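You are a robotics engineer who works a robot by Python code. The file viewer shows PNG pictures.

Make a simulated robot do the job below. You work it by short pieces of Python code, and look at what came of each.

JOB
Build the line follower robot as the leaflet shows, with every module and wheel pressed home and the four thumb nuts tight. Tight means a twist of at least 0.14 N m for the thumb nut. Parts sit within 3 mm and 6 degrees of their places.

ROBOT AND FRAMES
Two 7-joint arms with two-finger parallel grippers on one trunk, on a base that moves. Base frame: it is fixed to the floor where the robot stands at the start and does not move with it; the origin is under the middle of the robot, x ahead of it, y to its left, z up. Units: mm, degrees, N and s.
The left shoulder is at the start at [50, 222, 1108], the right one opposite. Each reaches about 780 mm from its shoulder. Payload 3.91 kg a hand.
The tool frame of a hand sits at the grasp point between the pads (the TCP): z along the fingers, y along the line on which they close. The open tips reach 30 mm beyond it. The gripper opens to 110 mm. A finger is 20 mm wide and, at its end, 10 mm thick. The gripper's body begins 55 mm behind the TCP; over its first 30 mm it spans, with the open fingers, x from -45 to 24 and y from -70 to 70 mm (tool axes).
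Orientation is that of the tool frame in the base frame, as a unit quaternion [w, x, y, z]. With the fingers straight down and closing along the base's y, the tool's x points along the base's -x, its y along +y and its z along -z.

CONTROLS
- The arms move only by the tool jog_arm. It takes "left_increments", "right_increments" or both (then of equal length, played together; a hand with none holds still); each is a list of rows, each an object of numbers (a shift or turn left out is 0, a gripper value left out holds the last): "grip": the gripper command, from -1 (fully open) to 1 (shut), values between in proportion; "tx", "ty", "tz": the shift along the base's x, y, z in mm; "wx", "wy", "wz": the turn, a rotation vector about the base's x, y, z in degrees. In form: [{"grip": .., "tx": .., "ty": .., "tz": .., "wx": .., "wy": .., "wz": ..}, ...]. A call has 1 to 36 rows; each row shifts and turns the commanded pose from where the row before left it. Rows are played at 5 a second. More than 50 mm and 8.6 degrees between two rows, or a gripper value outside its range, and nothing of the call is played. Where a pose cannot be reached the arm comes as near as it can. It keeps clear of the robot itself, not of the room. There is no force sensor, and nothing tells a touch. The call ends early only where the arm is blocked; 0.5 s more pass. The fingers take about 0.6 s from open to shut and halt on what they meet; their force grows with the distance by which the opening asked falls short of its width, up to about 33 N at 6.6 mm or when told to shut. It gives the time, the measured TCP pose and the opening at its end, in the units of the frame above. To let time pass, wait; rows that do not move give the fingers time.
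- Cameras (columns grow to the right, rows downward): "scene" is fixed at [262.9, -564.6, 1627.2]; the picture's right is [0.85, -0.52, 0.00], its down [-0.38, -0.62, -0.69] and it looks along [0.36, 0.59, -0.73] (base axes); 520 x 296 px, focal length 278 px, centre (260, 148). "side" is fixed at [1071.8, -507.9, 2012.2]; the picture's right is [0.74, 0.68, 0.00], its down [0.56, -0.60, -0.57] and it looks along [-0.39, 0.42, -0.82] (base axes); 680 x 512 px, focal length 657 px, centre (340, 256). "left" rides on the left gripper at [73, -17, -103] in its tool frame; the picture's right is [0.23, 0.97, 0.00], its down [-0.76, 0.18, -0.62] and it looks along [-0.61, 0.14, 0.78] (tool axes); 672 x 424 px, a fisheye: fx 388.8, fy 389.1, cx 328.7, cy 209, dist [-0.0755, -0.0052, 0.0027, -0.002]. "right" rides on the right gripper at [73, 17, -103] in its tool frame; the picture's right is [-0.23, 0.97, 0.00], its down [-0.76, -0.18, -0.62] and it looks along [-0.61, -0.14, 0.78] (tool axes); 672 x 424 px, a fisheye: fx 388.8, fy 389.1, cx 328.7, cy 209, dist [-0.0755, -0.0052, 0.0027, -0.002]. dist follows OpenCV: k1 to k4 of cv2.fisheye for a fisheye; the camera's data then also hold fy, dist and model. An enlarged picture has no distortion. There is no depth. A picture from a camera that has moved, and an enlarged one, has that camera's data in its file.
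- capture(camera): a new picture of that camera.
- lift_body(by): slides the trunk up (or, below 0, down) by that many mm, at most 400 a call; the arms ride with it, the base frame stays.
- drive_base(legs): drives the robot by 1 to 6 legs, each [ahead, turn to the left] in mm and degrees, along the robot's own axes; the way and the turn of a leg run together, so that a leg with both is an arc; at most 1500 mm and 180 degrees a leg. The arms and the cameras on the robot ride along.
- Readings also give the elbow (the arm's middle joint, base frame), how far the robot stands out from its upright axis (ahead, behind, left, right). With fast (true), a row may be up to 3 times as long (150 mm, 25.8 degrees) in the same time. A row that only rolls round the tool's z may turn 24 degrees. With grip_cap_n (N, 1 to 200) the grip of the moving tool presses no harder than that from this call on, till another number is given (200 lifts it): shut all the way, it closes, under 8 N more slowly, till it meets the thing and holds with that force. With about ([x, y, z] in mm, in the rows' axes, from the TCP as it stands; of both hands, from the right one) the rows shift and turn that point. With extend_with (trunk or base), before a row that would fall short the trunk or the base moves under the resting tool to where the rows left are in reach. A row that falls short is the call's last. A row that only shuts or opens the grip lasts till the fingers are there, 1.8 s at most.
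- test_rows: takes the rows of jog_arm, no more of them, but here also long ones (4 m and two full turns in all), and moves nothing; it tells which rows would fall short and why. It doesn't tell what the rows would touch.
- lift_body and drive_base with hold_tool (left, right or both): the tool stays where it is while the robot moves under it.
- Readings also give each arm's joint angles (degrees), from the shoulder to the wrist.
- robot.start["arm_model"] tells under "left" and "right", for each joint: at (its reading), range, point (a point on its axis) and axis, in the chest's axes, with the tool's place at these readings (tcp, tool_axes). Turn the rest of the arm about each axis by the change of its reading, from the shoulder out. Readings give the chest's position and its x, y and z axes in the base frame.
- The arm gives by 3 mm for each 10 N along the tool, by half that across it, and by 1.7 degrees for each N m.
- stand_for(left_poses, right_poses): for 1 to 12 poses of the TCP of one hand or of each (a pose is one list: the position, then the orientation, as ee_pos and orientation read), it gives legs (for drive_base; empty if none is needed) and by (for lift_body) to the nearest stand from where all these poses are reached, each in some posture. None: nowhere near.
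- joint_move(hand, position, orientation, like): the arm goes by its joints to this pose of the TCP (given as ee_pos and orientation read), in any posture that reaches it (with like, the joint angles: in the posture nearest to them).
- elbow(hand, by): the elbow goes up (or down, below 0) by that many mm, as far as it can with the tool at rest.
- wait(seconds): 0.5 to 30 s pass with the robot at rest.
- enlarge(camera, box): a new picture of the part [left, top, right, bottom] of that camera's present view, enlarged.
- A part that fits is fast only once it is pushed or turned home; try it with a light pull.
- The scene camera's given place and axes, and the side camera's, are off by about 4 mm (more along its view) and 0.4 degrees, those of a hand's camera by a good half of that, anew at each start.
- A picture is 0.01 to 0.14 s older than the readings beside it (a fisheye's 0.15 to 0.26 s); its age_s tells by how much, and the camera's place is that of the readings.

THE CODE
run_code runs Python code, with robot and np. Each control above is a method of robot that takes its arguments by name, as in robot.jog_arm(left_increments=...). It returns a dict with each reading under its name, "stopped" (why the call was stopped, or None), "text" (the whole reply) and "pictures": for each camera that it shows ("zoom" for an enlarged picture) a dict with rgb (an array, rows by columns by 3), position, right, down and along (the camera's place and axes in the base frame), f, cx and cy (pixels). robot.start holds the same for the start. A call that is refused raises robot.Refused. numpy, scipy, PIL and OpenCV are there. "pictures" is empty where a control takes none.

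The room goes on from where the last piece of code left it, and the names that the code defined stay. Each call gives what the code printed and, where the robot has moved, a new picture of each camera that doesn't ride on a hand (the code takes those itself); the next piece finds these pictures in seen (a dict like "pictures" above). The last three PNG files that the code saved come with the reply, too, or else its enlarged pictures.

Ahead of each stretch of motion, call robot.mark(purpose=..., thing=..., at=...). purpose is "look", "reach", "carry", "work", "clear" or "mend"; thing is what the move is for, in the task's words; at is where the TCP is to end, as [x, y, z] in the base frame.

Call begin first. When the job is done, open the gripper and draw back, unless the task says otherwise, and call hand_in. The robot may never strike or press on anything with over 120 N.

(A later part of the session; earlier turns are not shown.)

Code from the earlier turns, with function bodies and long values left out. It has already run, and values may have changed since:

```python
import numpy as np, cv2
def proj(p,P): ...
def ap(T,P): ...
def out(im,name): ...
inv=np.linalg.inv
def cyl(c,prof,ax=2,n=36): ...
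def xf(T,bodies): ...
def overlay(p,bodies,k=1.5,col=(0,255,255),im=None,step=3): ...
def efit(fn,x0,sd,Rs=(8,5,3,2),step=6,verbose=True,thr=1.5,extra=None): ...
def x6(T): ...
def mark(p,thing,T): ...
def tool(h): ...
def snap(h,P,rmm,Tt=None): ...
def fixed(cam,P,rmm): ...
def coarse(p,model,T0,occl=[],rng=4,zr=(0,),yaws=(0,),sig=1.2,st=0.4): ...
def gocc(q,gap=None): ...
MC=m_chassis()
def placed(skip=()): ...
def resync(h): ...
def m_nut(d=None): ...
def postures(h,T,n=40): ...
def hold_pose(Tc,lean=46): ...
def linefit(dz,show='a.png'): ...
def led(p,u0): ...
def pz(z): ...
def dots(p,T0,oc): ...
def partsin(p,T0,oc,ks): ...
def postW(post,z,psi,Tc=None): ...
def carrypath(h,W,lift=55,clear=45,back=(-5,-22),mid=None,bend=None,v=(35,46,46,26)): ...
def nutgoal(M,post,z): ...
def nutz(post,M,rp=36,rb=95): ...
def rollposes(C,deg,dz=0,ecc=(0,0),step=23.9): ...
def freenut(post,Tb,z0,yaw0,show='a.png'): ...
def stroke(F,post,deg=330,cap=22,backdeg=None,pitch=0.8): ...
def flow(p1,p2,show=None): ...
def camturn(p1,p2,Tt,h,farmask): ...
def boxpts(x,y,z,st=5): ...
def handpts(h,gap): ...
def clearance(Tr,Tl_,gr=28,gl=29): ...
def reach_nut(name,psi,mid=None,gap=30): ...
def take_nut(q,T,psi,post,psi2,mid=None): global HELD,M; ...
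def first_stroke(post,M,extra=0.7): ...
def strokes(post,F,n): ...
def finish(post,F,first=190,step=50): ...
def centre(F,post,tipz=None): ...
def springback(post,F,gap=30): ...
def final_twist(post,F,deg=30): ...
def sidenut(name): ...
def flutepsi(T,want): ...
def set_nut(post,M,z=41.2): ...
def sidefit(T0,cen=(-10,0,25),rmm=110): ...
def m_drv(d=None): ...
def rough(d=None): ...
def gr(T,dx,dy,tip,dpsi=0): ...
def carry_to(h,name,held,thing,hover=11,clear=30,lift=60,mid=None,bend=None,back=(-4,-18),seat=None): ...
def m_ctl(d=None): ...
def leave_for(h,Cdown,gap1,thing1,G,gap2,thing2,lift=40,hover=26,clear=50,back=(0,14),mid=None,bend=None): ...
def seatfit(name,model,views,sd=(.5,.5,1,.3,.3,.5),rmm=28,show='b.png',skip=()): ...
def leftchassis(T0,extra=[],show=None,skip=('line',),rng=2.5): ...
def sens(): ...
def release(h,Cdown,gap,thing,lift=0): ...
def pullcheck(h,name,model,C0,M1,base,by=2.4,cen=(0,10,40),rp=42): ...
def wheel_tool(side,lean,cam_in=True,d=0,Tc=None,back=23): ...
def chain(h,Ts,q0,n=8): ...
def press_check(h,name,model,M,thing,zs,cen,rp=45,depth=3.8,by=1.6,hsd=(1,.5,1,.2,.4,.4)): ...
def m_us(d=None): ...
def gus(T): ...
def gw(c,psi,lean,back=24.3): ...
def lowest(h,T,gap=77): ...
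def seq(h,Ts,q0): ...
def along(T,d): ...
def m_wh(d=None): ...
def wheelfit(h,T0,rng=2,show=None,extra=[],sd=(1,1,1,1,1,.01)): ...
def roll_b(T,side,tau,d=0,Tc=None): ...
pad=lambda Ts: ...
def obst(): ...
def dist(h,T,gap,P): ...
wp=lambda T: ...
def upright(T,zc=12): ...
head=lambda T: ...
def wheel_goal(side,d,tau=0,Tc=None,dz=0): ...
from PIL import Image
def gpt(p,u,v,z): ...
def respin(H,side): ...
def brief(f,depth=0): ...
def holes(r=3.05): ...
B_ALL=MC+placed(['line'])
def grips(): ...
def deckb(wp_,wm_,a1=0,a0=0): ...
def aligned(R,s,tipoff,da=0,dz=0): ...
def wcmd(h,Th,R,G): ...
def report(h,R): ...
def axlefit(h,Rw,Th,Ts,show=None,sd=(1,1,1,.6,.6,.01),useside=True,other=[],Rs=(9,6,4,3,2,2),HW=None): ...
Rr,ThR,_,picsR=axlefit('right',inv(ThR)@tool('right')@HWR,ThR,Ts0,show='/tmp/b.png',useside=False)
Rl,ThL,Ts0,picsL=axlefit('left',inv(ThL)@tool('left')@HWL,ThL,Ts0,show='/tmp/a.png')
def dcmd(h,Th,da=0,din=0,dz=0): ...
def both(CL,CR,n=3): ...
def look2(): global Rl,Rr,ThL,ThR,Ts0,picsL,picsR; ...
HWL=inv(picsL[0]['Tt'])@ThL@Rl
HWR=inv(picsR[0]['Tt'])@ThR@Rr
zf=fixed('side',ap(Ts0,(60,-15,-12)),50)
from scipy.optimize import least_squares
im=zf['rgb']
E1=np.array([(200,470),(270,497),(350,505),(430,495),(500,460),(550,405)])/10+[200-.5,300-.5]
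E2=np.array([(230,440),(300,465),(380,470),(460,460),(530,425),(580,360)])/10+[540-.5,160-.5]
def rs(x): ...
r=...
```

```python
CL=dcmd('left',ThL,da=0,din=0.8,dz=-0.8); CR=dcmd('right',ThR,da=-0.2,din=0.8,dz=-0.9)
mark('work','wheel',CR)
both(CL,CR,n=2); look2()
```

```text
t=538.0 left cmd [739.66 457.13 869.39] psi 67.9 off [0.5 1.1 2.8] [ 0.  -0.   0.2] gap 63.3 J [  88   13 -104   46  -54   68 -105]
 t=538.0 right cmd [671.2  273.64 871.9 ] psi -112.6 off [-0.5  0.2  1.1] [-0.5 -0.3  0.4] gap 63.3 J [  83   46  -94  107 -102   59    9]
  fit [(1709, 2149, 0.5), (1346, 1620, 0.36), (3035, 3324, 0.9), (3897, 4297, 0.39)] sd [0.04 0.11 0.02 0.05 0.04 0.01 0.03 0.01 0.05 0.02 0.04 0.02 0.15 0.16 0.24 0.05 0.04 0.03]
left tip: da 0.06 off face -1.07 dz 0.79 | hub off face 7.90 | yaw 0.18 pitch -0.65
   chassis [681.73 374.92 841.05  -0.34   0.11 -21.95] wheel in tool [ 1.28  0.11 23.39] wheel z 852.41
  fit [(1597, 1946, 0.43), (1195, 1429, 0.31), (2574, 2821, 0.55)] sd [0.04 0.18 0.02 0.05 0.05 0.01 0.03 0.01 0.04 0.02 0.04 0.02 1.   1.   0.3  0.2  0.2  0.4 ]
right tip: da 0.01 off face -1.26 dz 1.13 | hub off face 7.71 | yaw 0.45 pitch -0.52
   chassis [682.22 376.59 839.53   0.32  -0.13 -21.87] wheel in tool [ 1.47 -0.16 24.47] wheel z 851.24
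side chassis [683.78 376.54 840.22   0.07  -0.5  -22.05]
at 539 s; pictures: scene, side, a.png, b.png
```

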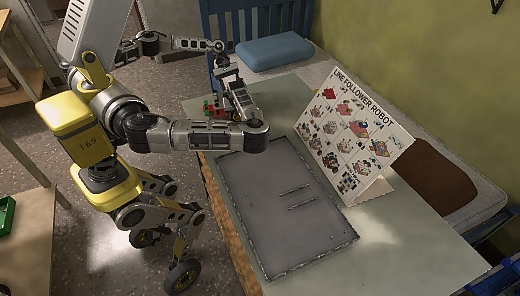

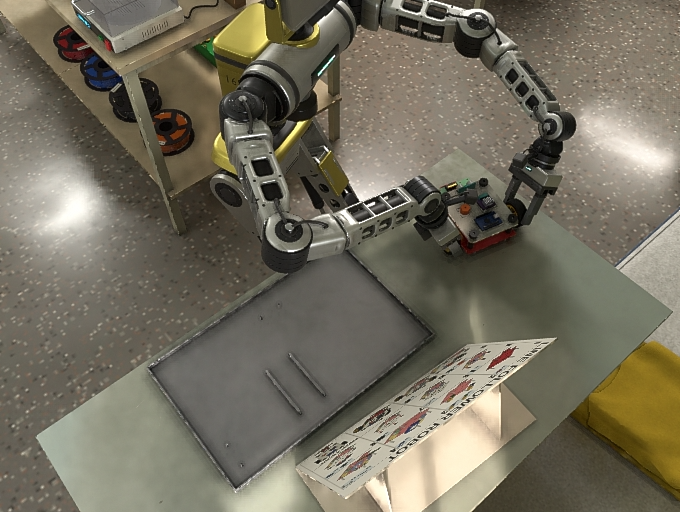

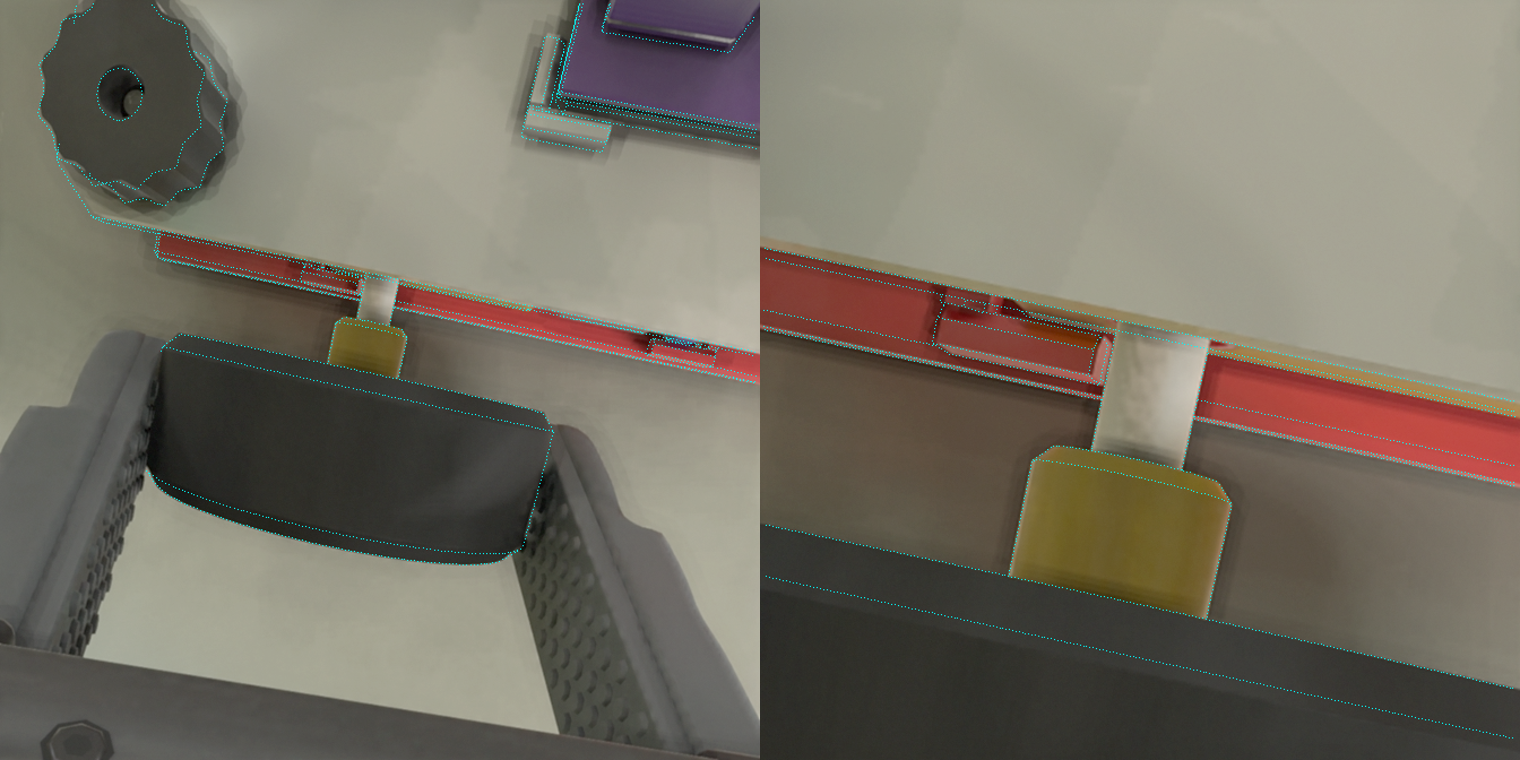

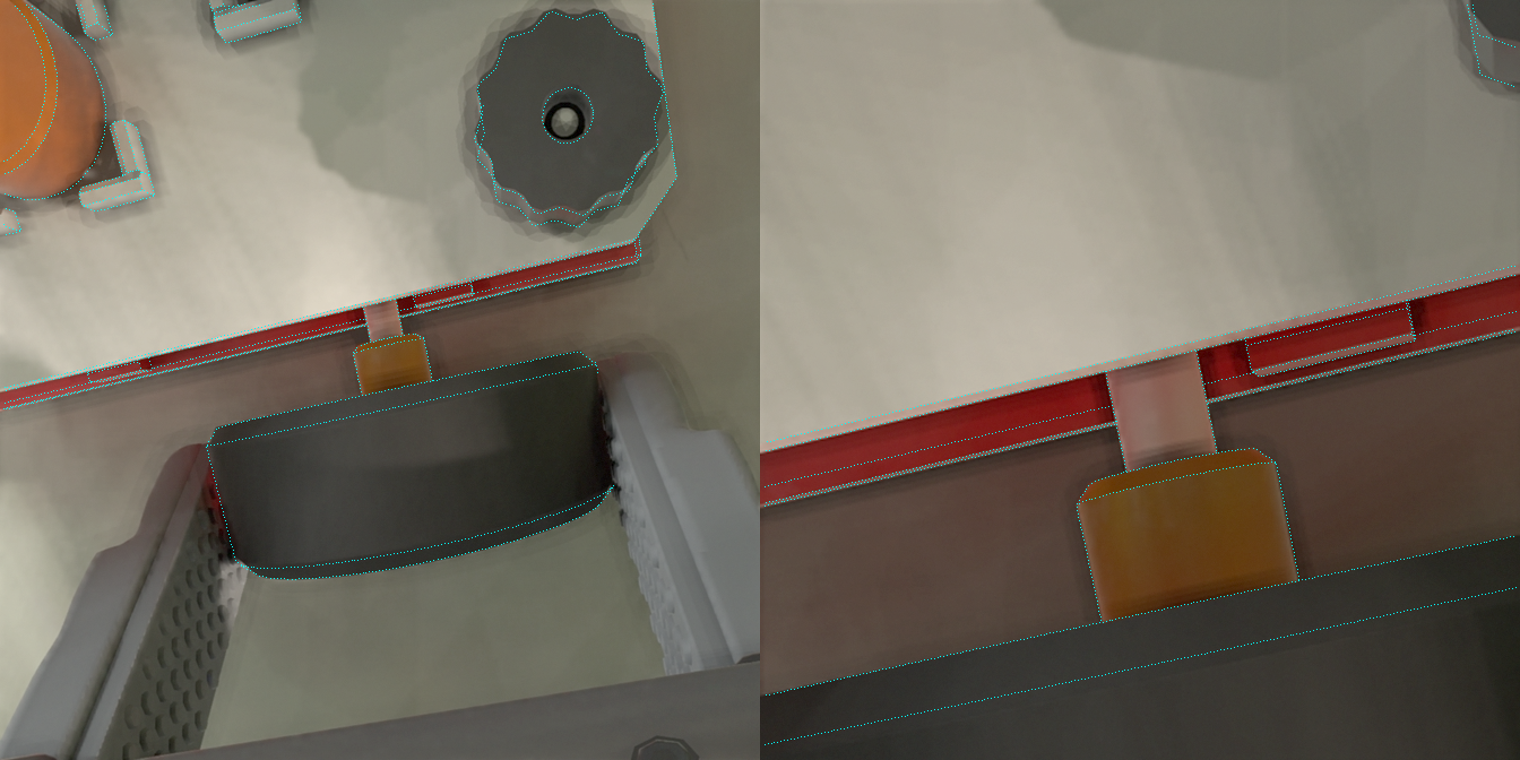

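```python
def look2(dl=(0,0,0),dr=(0,0,0)):
    """expected shifts (da, inward, dz) of each wheel against the chassis"""
    global Rl,ThL,Ts0,picsL,Rr,ThR,picsR
    for h,s,d in (('left',1,dl),('right',-1,dr)):
        R=(Rl if s>0 else Rr).copy(); HW=HWL if s>0 else HWR; Tt=tool(h); best=None
        R[:3,3]+=[d[0],-s*d[1],d[2]]
        z=snap(h,ap(Tt@HW,(0,0,45)),55,Tt); oc=gocc(z)
        Th=Tt@HW@inv(R); Th=coarse(z,B_ALL,Th,oc,2,(0,)); R=inv(Th)@Tt@HW
        if s>0: Rl,ThL,Ts0,picsL=axlefit(h,R,Th,Ts0,show='/tmp/a.png',Rs=(7,5,3,2,2))
        else: Rr,ThR,_,picsR=axlefit(h,R,Th,Ts0,show='/tmp/b.png',useside=False,Rs=(7,5,3,2,2))
    print('side chassis',x6(Ts0))
Rl=aligned(Rl,1,-1.0,dz=0.8)
CL=dcmd('left',ThL,din=2.0,dz=0.9); CR=dcmd('right',ThR,din=2.0,dz=0.9)
mark('work','wheel',CR)
both(CL,CR,n=2); look2((0,2,0),(0,2,0))
```

```text
t=539.4 left cmd [738.91 455.28 870.29] psi 67.9 off [1.3 3.1 1.6] [ 0.  -0.3  0.3] gap 63.3 J [  88   13 -104   47  -54   67 -105]
 t=539.4 right cmd [671.94 275.5  872.8 ] psi -112.6 off [-0.9  0.1  1.6] [-0.5 -0.3  0.4] gap 63.3 J [  83   46  -94  107 -101   59    9]
  fit [(1809, 2170, 0.45), (1380, 1619, 0.28), (3148, 3460, 0.61), (3812, 4250, 0.39)] sd [0.04 0.1  0.02 0.05 0.05 0.01 0.03 0.01 0.04 0.01 0.03 0.01 0.15 0.16 0.24 0.05 0.04 0.03]
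left tip: da 0.04 off face -1.73 dz 0.76 | hub off face 7.24 | yaw 0.60 pitch -0.09
   chassis [682.39 374.99 839.56   0.37  -0.01 -22.33] wheel in tool [ 1.27  0.08 23.49] wheel z 851.68
  fit [(1719, 2064, 0.43), (1156, 1374, 0.35), (2625, 2893, 0.54)] sd [0.04 0.17 0.02 0.05 0.05 0.01 0.03 0.01 0.03 0.02 0.04 0.01 1.   1.   0.3  0.2  0.2  0.4 ]
right tip: da 0.06 off face -3.83 dz 1.25 | hub off face 5.14 | yaw 0.12 pitch -0.58
   chassis [681.88 375.83 840.6    0.34  -0.2  -22.22] wheel in tool [ 1.51 -0.14 24.38] wheel z 852.46
side chassis [683.6  376.06 840.18   0.06  -0.5  -22.34]
at 540 s; pictures: scene, side, a.png, b.png
```

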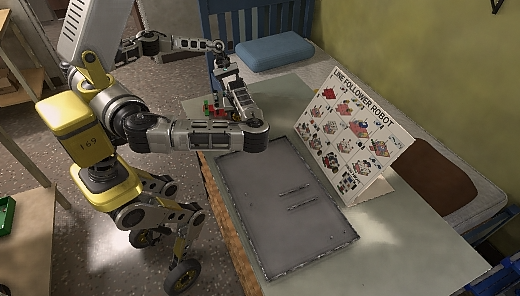

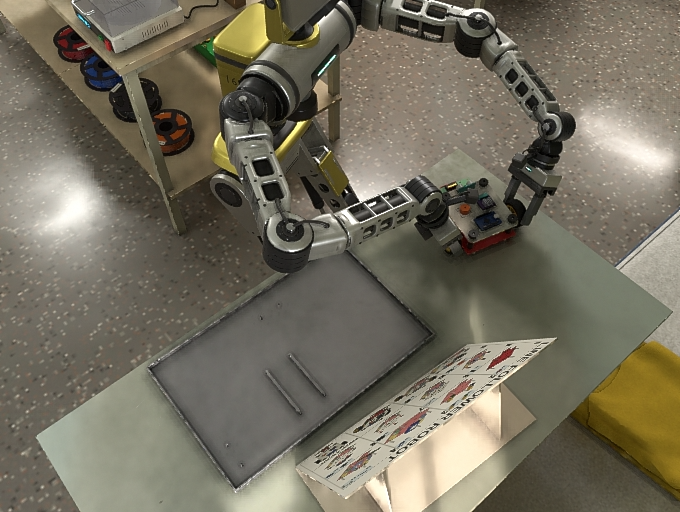

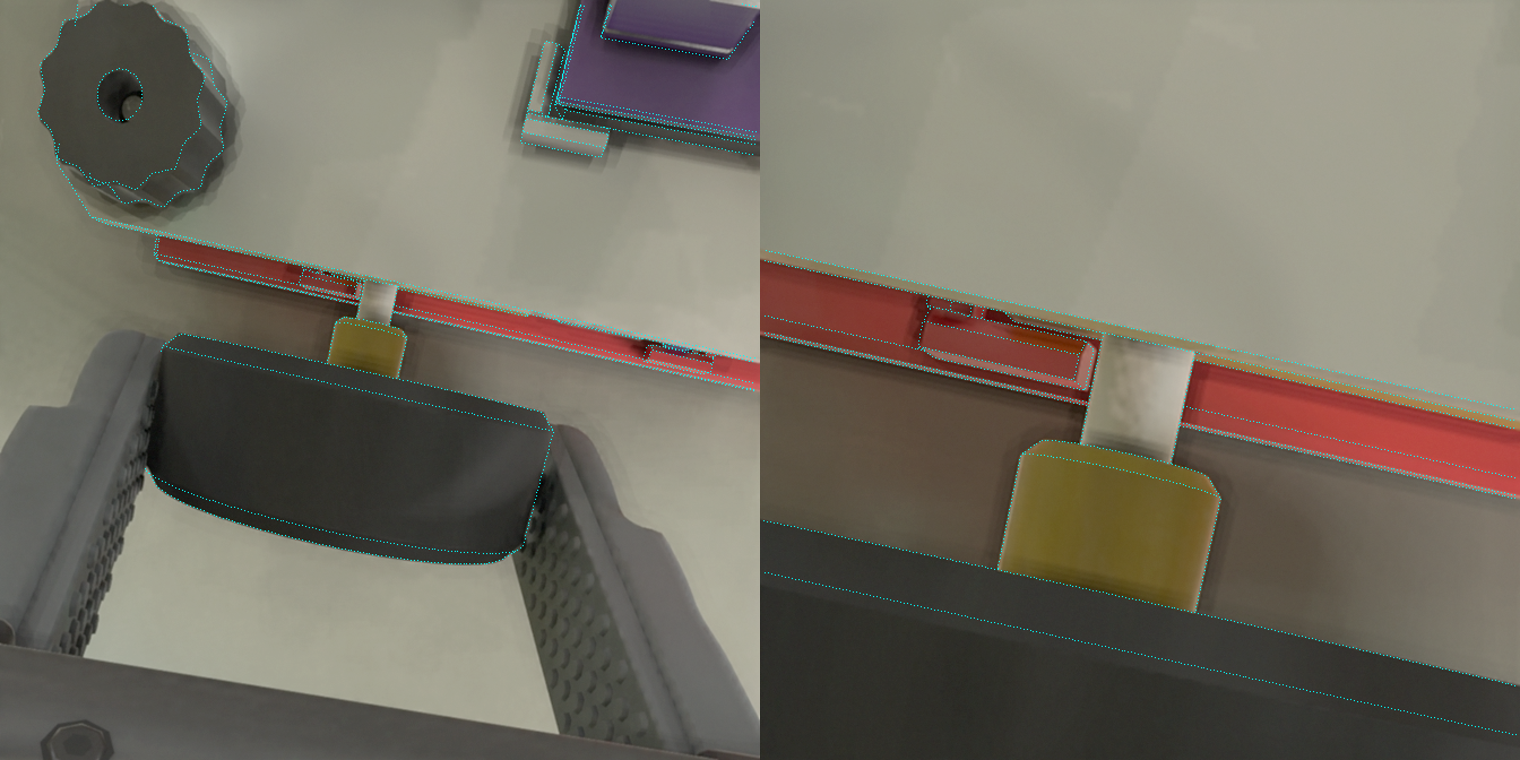

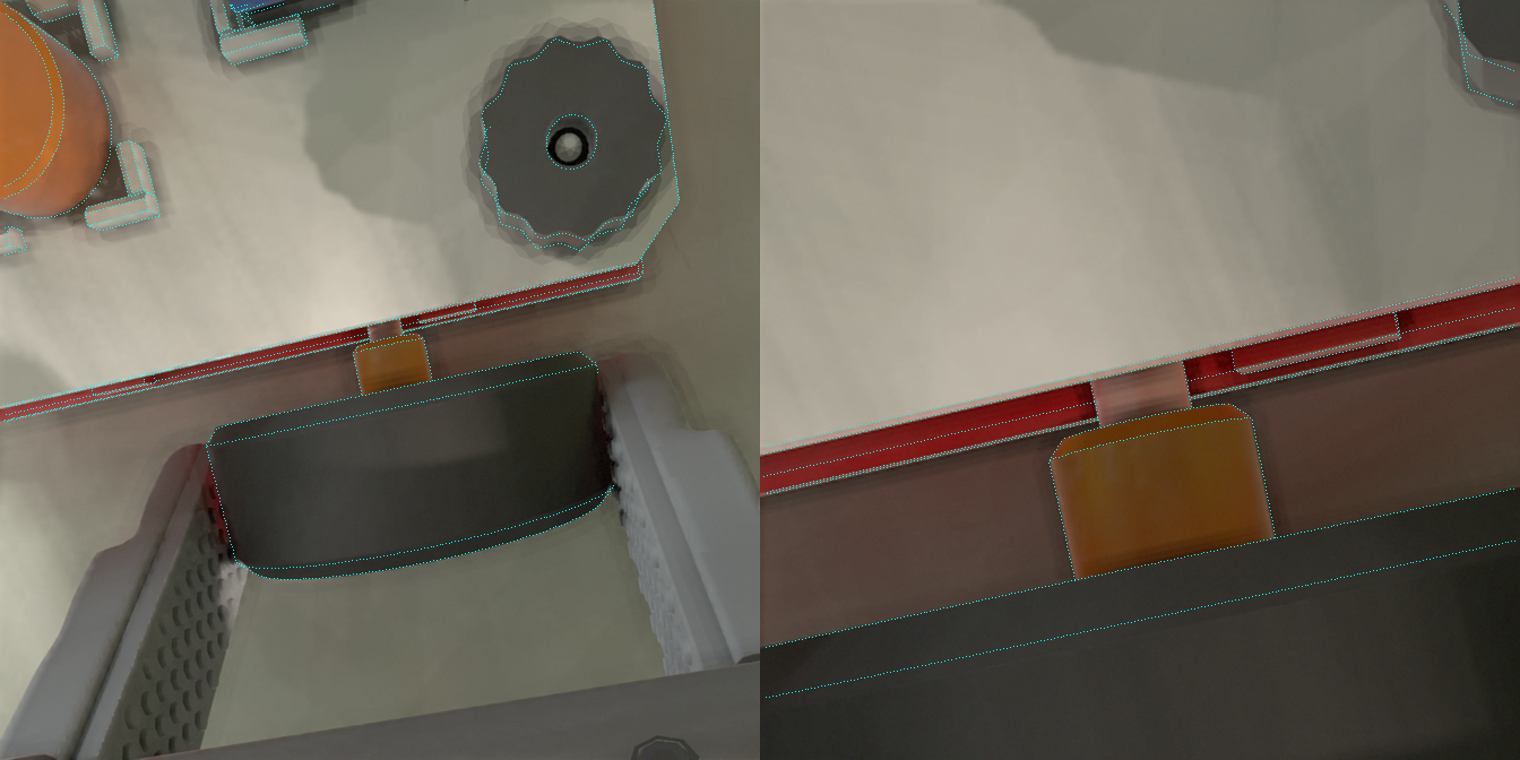

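```python
CL=dcmd('left',ThL,din=2.0,dz=0.4); CR=dcmd('right',ThR,din=2.0,dz=0.2)
mark('work','wheel',CR)
both(CL,CR,n=2); look2((0,1.5,0),(0,2.5,0))
```

```text
t=540.4 left cmd [738.15 453.43 870.69] psi 67.9 off [1.9 4.1 0.8] [ 0.  -0.3  0.3] gap 63.3 J [  88   13 -104   47  -54   67 -104]
 t=540.4 right cmd [672.7  277.35 873.  ] psi -112.6 off [-1.2  0.6  0.7] [-0.5 -0.3  0.4] gap 63.3 J [  83   46  -93  107 -101   59    9]
  fit [(1819, 2209, 0.51), (1331, 1599, 0.33), (3212, 3543, 0.61), (3681, 4109, 0.4)] sd [0.04 0.11 0.02 0.05 0.05 0.01 0.03 0.01 0.03 0.01 0.03 0.01 0.16 0.16 0.24 0.05 0.04 0.03]
left tip: da -0.01 off face -2.85 dz 0.69 | hub off face 6.12 | yaw 0.67 pitch -0.11
   chassis [682.77 374.62 839.72   0.31   0.01 -22.4 ] wheel in tool [ 1.26  0.09 23.52] wheel z 851.68
  fit [(1907, 2186, 0.49), (1102, 1295, 0.39), (2746, 2964, 0.53)] sd [0.05 0.17 0.02 0.05 0.05 0.01 0.03 0.01 0.03 0.02 0.04 0.01 1.   1.   0.3  0.2  0.2  0.4 ]
right tip: da 0.05 off face -5.52 dz 1.30 | hub off face 3.45 | yaw 0.04 pitch -0.56
   chassis [682.04 376.5  840.81   0.32  -0.15 -22.24] wheel in tool [ 1.52 -0.13 24.36] wheel z 852.75
side chassis [683.6  376.   840.16   0.05  -0.5  -22.37]
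at 541 s; pictures: scene, side, a.png, b.png
```

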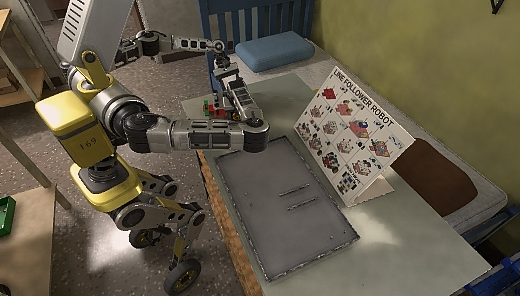

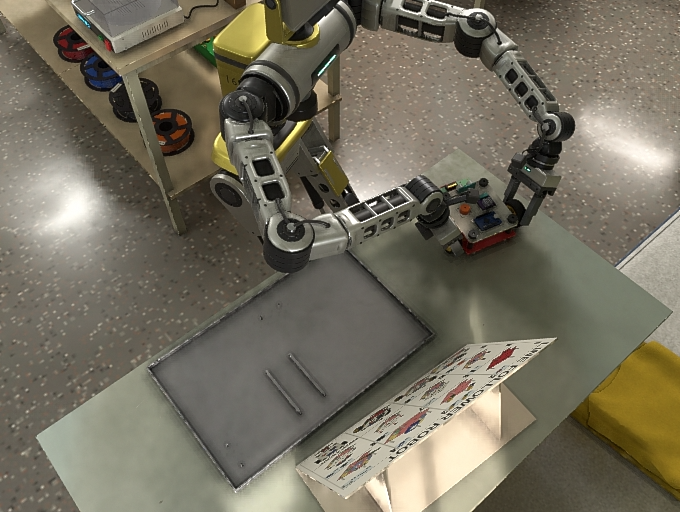

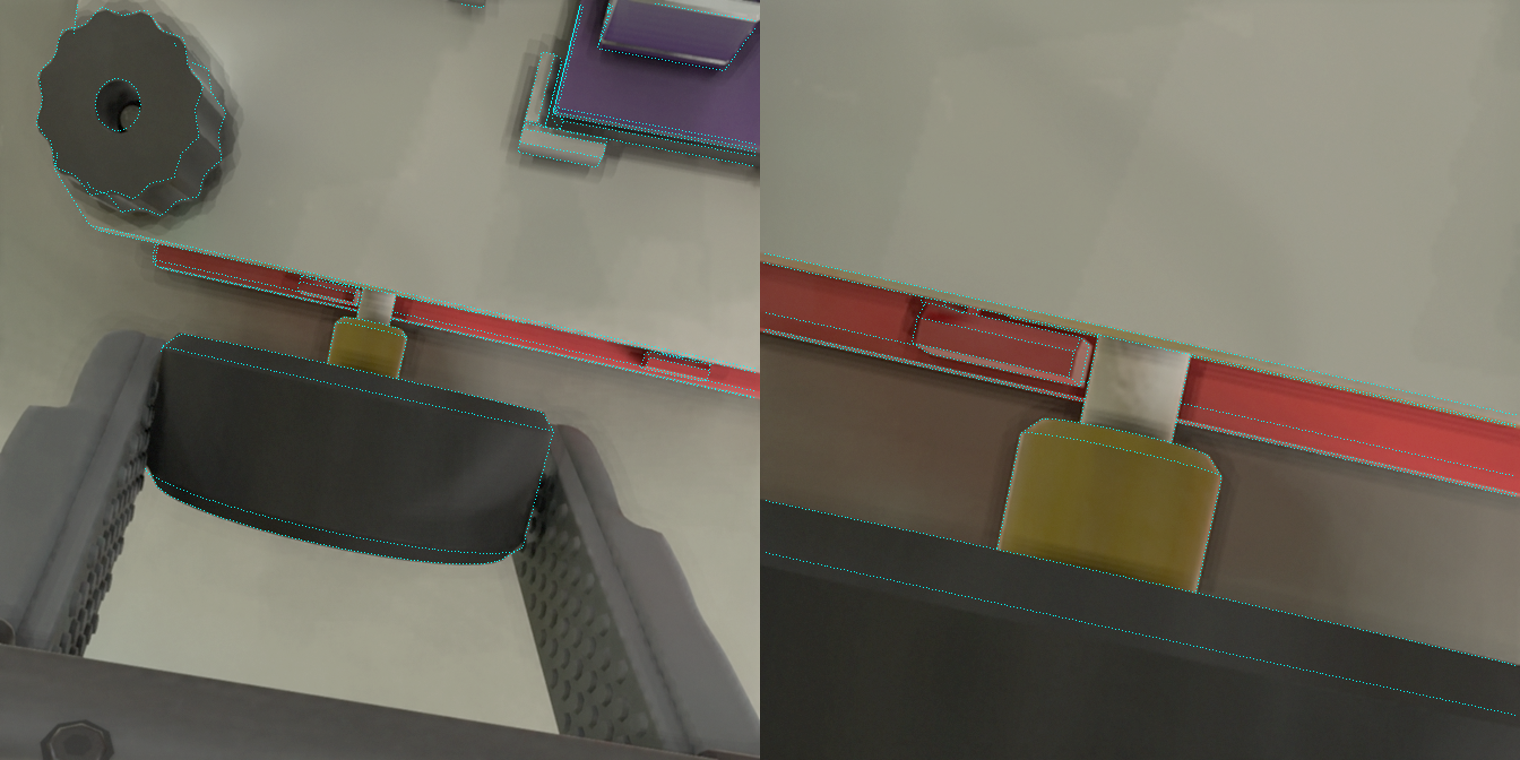

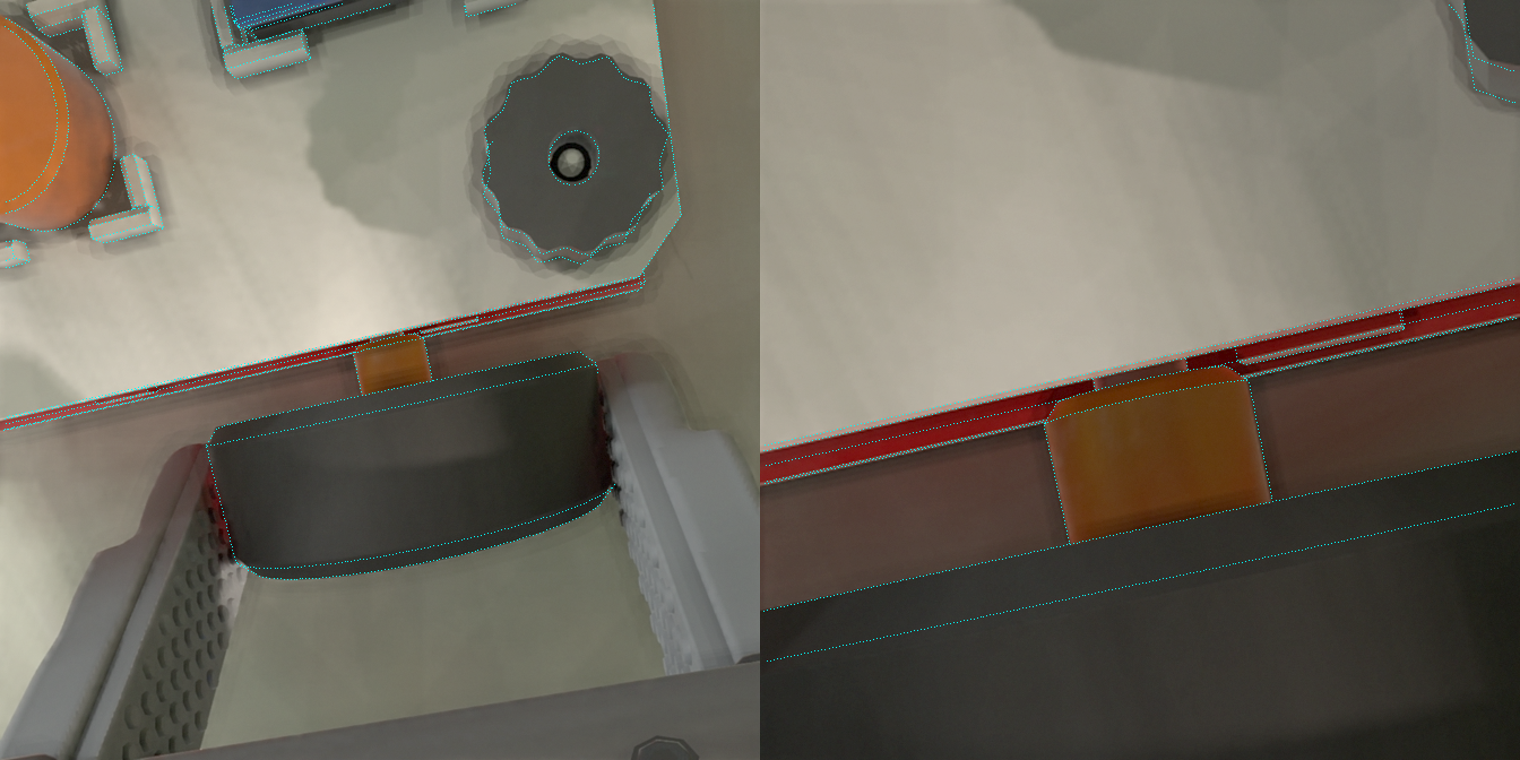

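```python
CL=dcmd('left',ThL,din=5.0); CR=dcmd('right',ThR,din=2.1)
mark('work','wheel',CR)
both(CL,CR,n=3); look2((0,4.3,0),(0,2.0,0))
```

```text
t=541.7 left cmd [736.25 448.8  870.69] psi 67.9 off [0.7 2.2 0.4] [-0.  -0.2  0.2] gap 63.3 J [  88   13 -104   48  -54   66 -103]
 t=541.7 right cmd [673.5 279.3 873. ] psi -112.6 off [-1.1  0.2 -0.7] [-0.7 -0.2  0.2] gap 63.3 J [  83   45  -93  106 -101   59    9]
  fit [(2146, 2461, 0.62), (924, 1171, 0.38), (3334, 3627, 0.59), (3620, 4018, 0.4)] sd [0.04 0.11 0.08 0.16 0.05 0.01 0.03 0.01 0.03 0.02 0.03 0.01 0.16 0.16 0.24 0.05 0.04 0.03]
left tip: da -0.18 off face -8.84 dz 0.76 | hub off face 0.13 | yaw 0.29 pitch -0.24
   chassis [682.18 374.57 839.32   0.05  -0.04 -22.23] wheel in tool [ 1.33  0.08 23.44] wheel z 851.09
  fit [(2042, 2317, 0.55), (971, 1166, 0.41), (2780, 3037, 0.52)] sd [0.05 0.17 0.09 0.18 0.05 0.01 0.03 0.01 0.03 0.02 0.04 0.01 1.   1.   0.3  0.2  0.2  0.4 ]
right tip: da 0.10 off face -7.59 dz 1.32 | hub off face 1.38 | yaw 0.14 pitch -0.60
   chassis [681.87 376.14 839.46   0.37  -0.2  -22.28] wheel in tool [ 1.54 -0.15 24.48] wheel z 851.38
side chassis [683.46 375.4  840.18   0.07  -0.51 -22.28]
at 542 s; pictures: scene, side, a.png, b.png
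```

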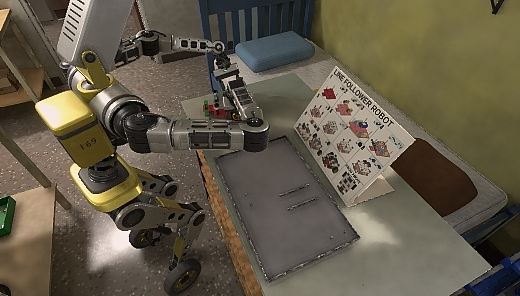

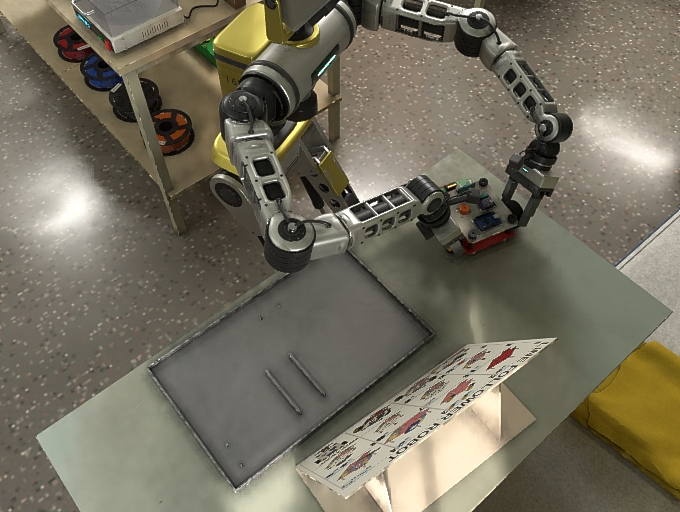

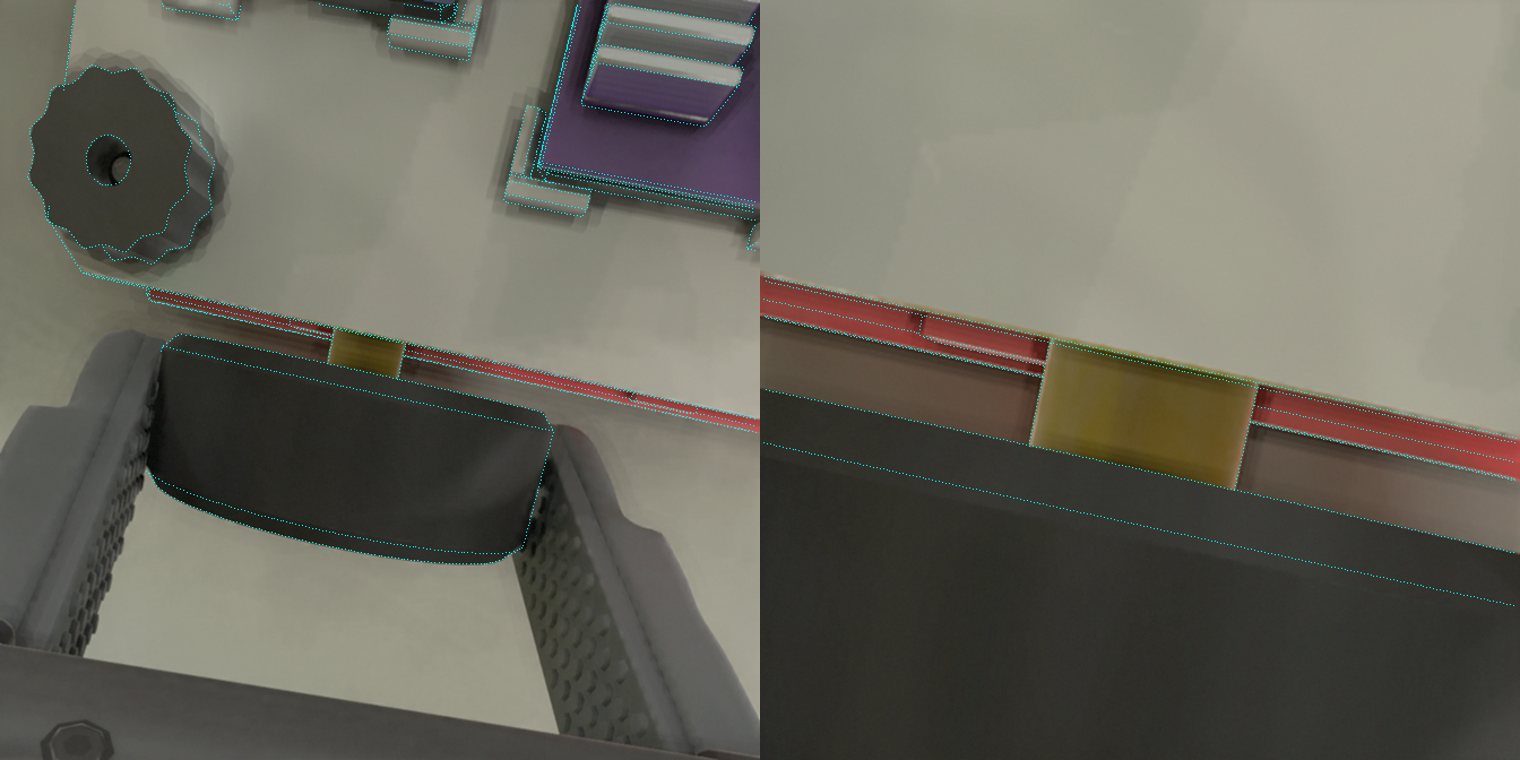

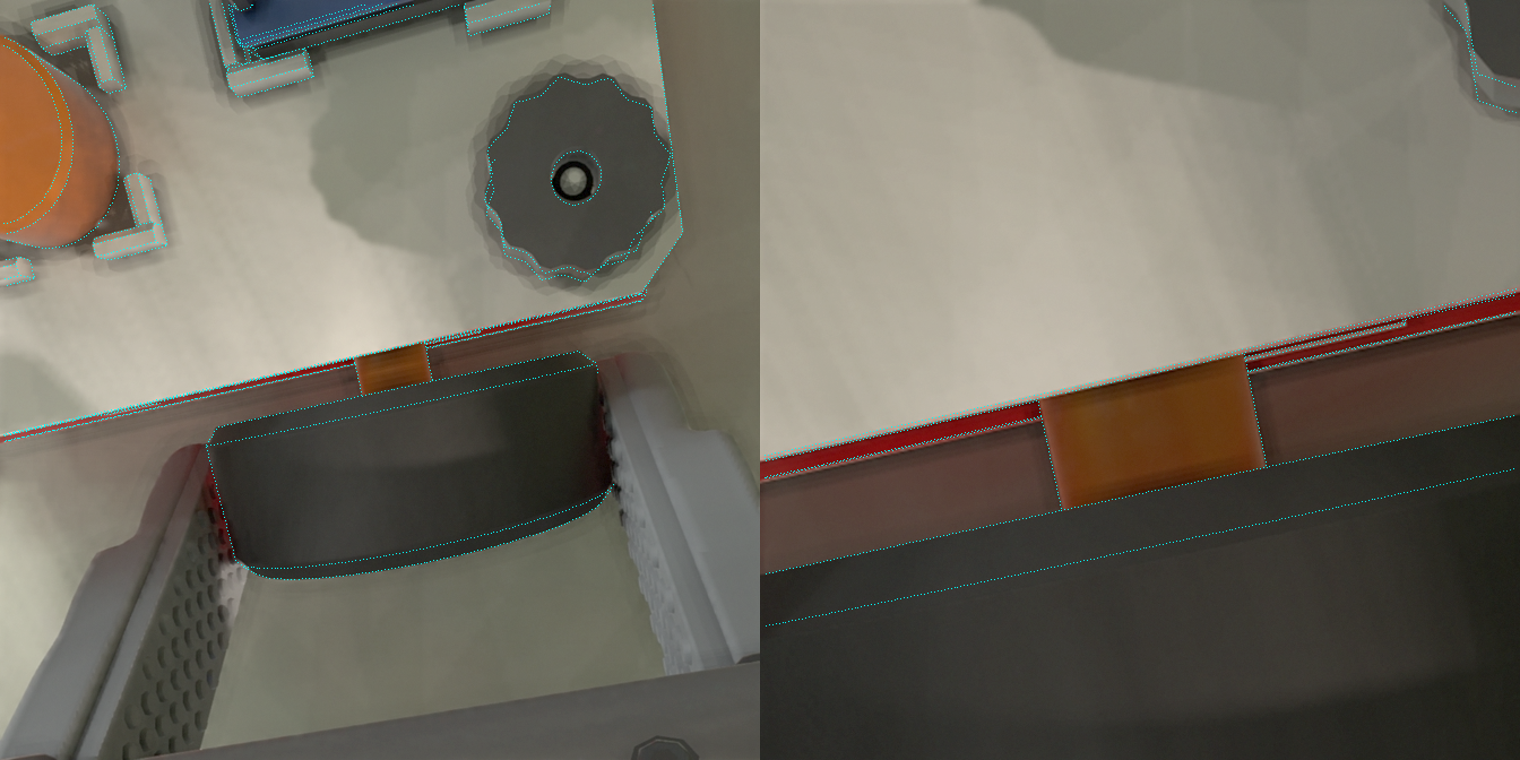

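```python
CL=dcmd('left',ThL,din=0.5); CR=dcmd('right',ThR,din=3.0)
mark('work','wheel',CR)
both(CL,CR,n=3); look2((0,0,0),(0,1.2,0))
```

```text
t=542.9 left cmd [736.06 448.34 870.69] psi 67.9 off [-0.6  1.3  2.4] [-0.  -0.2  0.2] gap 63.3 J [  88   13 -104   49  -54   66 -103]
 t=542.9 right cmd [674.63 282.07 873.  ] psi -112.6 off [-0.5 -2.2  0.8] [-0.7 -0.1  0.7] gap 63.3 J [  83   45  -93  106 -101   59    8]
  fit [(2168, 2480, 0.63), (914, 1167, 0.32), (3347, 3647, 0.58), (3567, 3992, 0.4)] sd [0.04 0.11 0.08 0.16 0.05 0.01 0.03 0.01 0.03 0.02 0.03 0.01 0.16 0.16 0.24 0.05 0.04 0.03]
left tip: da -0.18 off face -9.02 dz 0.83 | hub off face -0.05 | yaw 0.07 pitch -0.27
   chassis [681.57 374.12 840.32   0.09   0.03 -21.97] wheel in tool [ 1.35  0.05 23.4 ] wheel z 852.19
  fit [(1990, 2281, 0.45), (752, 991, 0.54), (2717, 2974, 0.53)] sd [0.05 0.16 0.09 0.18 0.05 0.01 0.03 0.01 0.03 0.02 0.04 0.01 1.   1.   0.3  0.2  0.2  0.4 ]
right tip: da 0.25 off face -9.20 dz 1.31 | hub off face -0.23 | yaw -0.08 pitch -0.62
   chassis [681.86 375.22 840.23   0.34  -0.2  -22.03] wheel in tool [ 1.61 -0.08 24.4 ] wheel z 852.20
side chassis [683.3  375.26 840.2    0.07  -0.51 -22.02]
at 543 s; pictures: scene, side, a.png, b.png
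```

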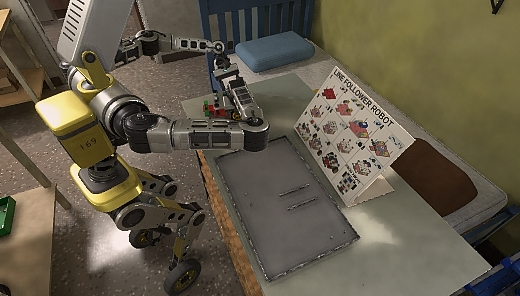

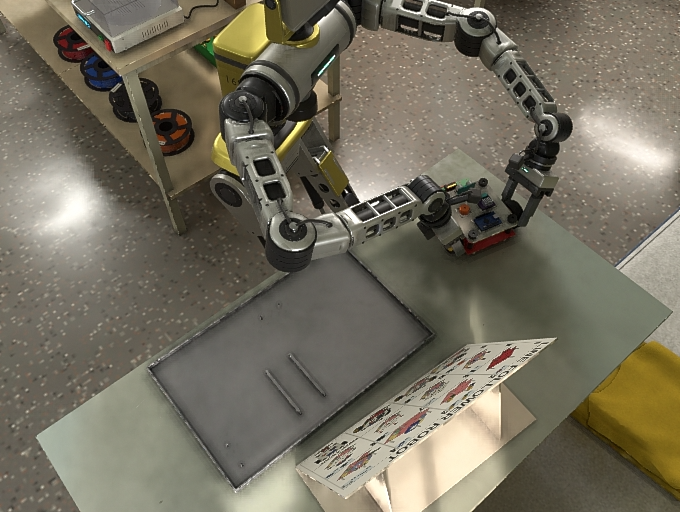

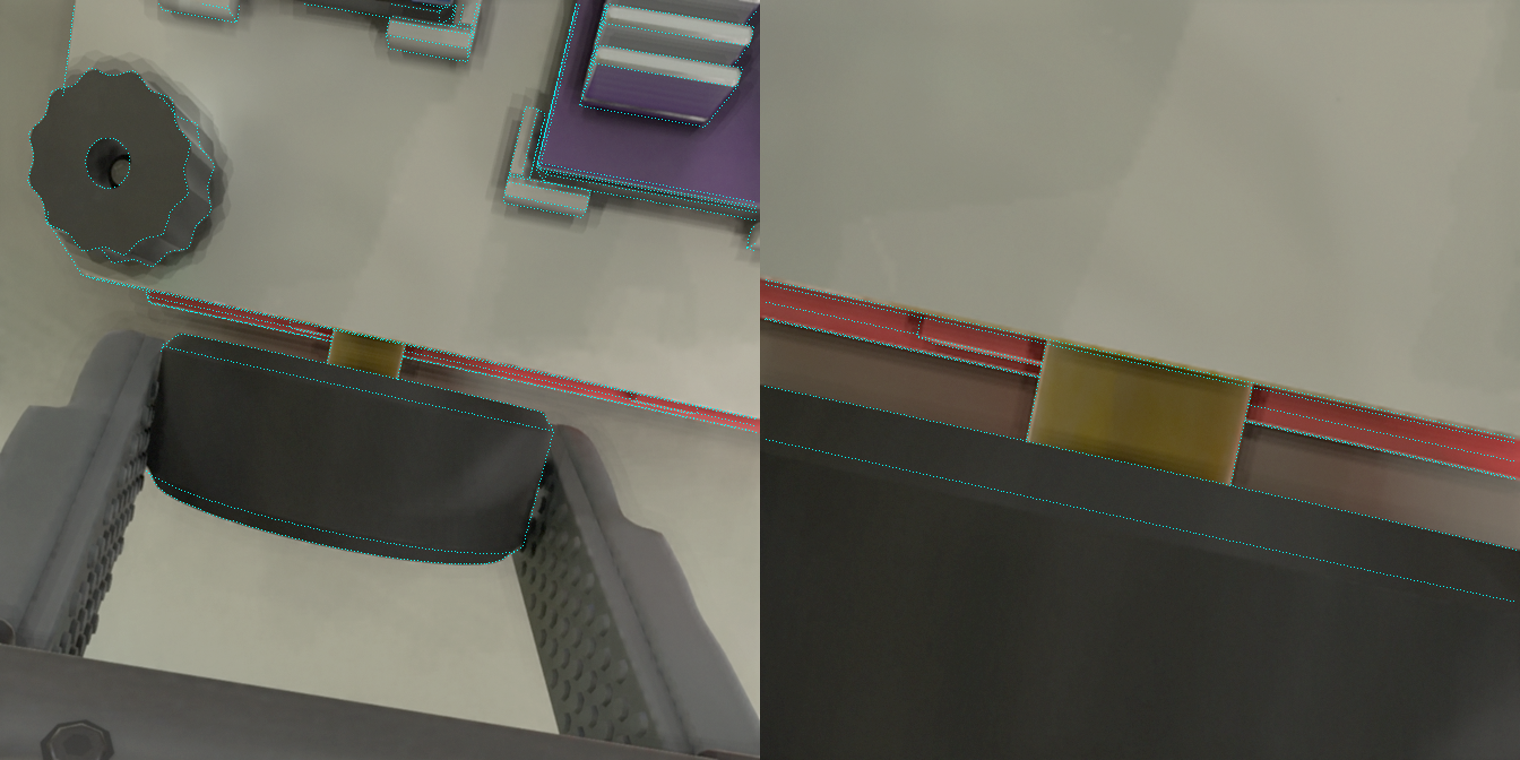

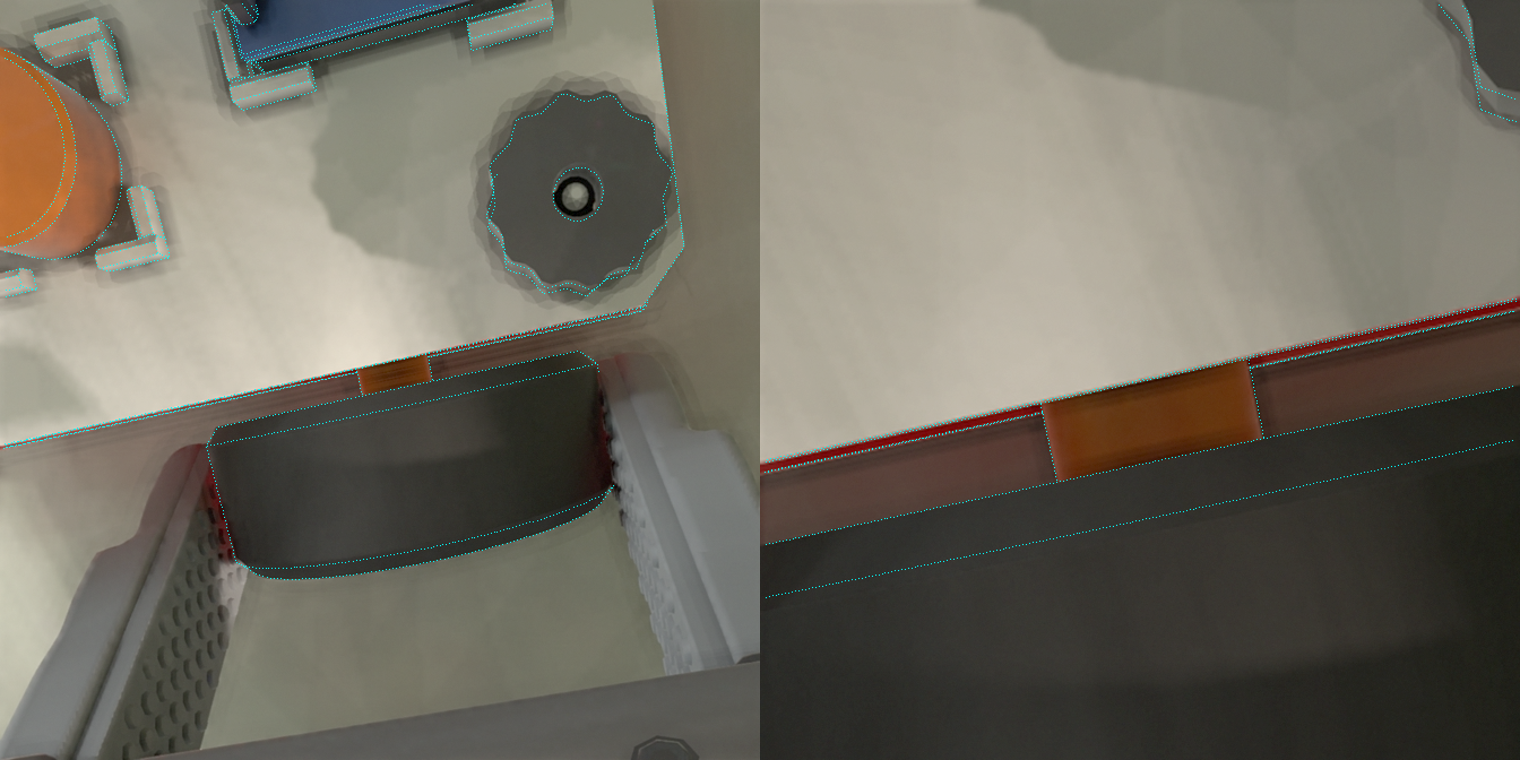

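```python
CL=dcmd('left',ThL,din=0.8); CR=dcmd('right',ThR,din=0.8)
mark('work','wheel',CR)
both(CL,CR,n=2); look2()
```

```text
t=544.0 left cmd [735.76 447.6  870.69] psi 67.9 off [-0.1  2.4  2.4] [-0.  -0.2  0.2] gap 63.3 J [  88   13 -104   49  -54   66 -103]
 t=544.0 right cmd [674.93 282.81 873.  ] psi -112.6 off [-0.7 -2.4  0.8] [-0.8 -0.2  0.7] gap 63.3 J [  83   45  -93  106 -101   59    8]
  fit [(2155, 2484, 0.64), (924, 1167, 0.34), (3344, 3654, 0.57), (3572, 3990, 0.4)] sd [0.04 0.1  0.08 0.16 0.05 0.01 0.03 0.01 0.03 0.02 0.04 0.01 0.16 0.16 0.24 0.05 0.04 0.03]
left tip: da -0.21 off face -9.06 dz 0.77 | hub off face -0.09 | yaw 0.07 pitch -0.34
   chassis [682.01 374.44 840.54   0.26  -0.   -21.98] wheel in tool [ 1.32  0.1  23.44] wheel z 852.62
  fit [(1980, 2284, 0.51), (794, 985, 0.45), (2733, 2989, 0.53)] sd [0.05 0.17 0.09 0.18 0.05 0.01 0.03 0.01 0.03 0.02 0.04 0.01 1.   1.   0.3  0.2  0.2  0.4 ]
right tip: da 0.27 off face -9.19 dz 1.49 | hub off face -0.22 | yaw -0.13 pitch -0.80
   chassis [682.38 376.01 840.59   0.46  -0.19 -22.1 ] wheel in tool [ 1.71 -0.07 24.25] wheel z 852.67
side chassis [683.45 375.62 840.22   0.07  -0.52 -22.07]
at 545 s; pictures: scene, side, a.png, b.png
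```

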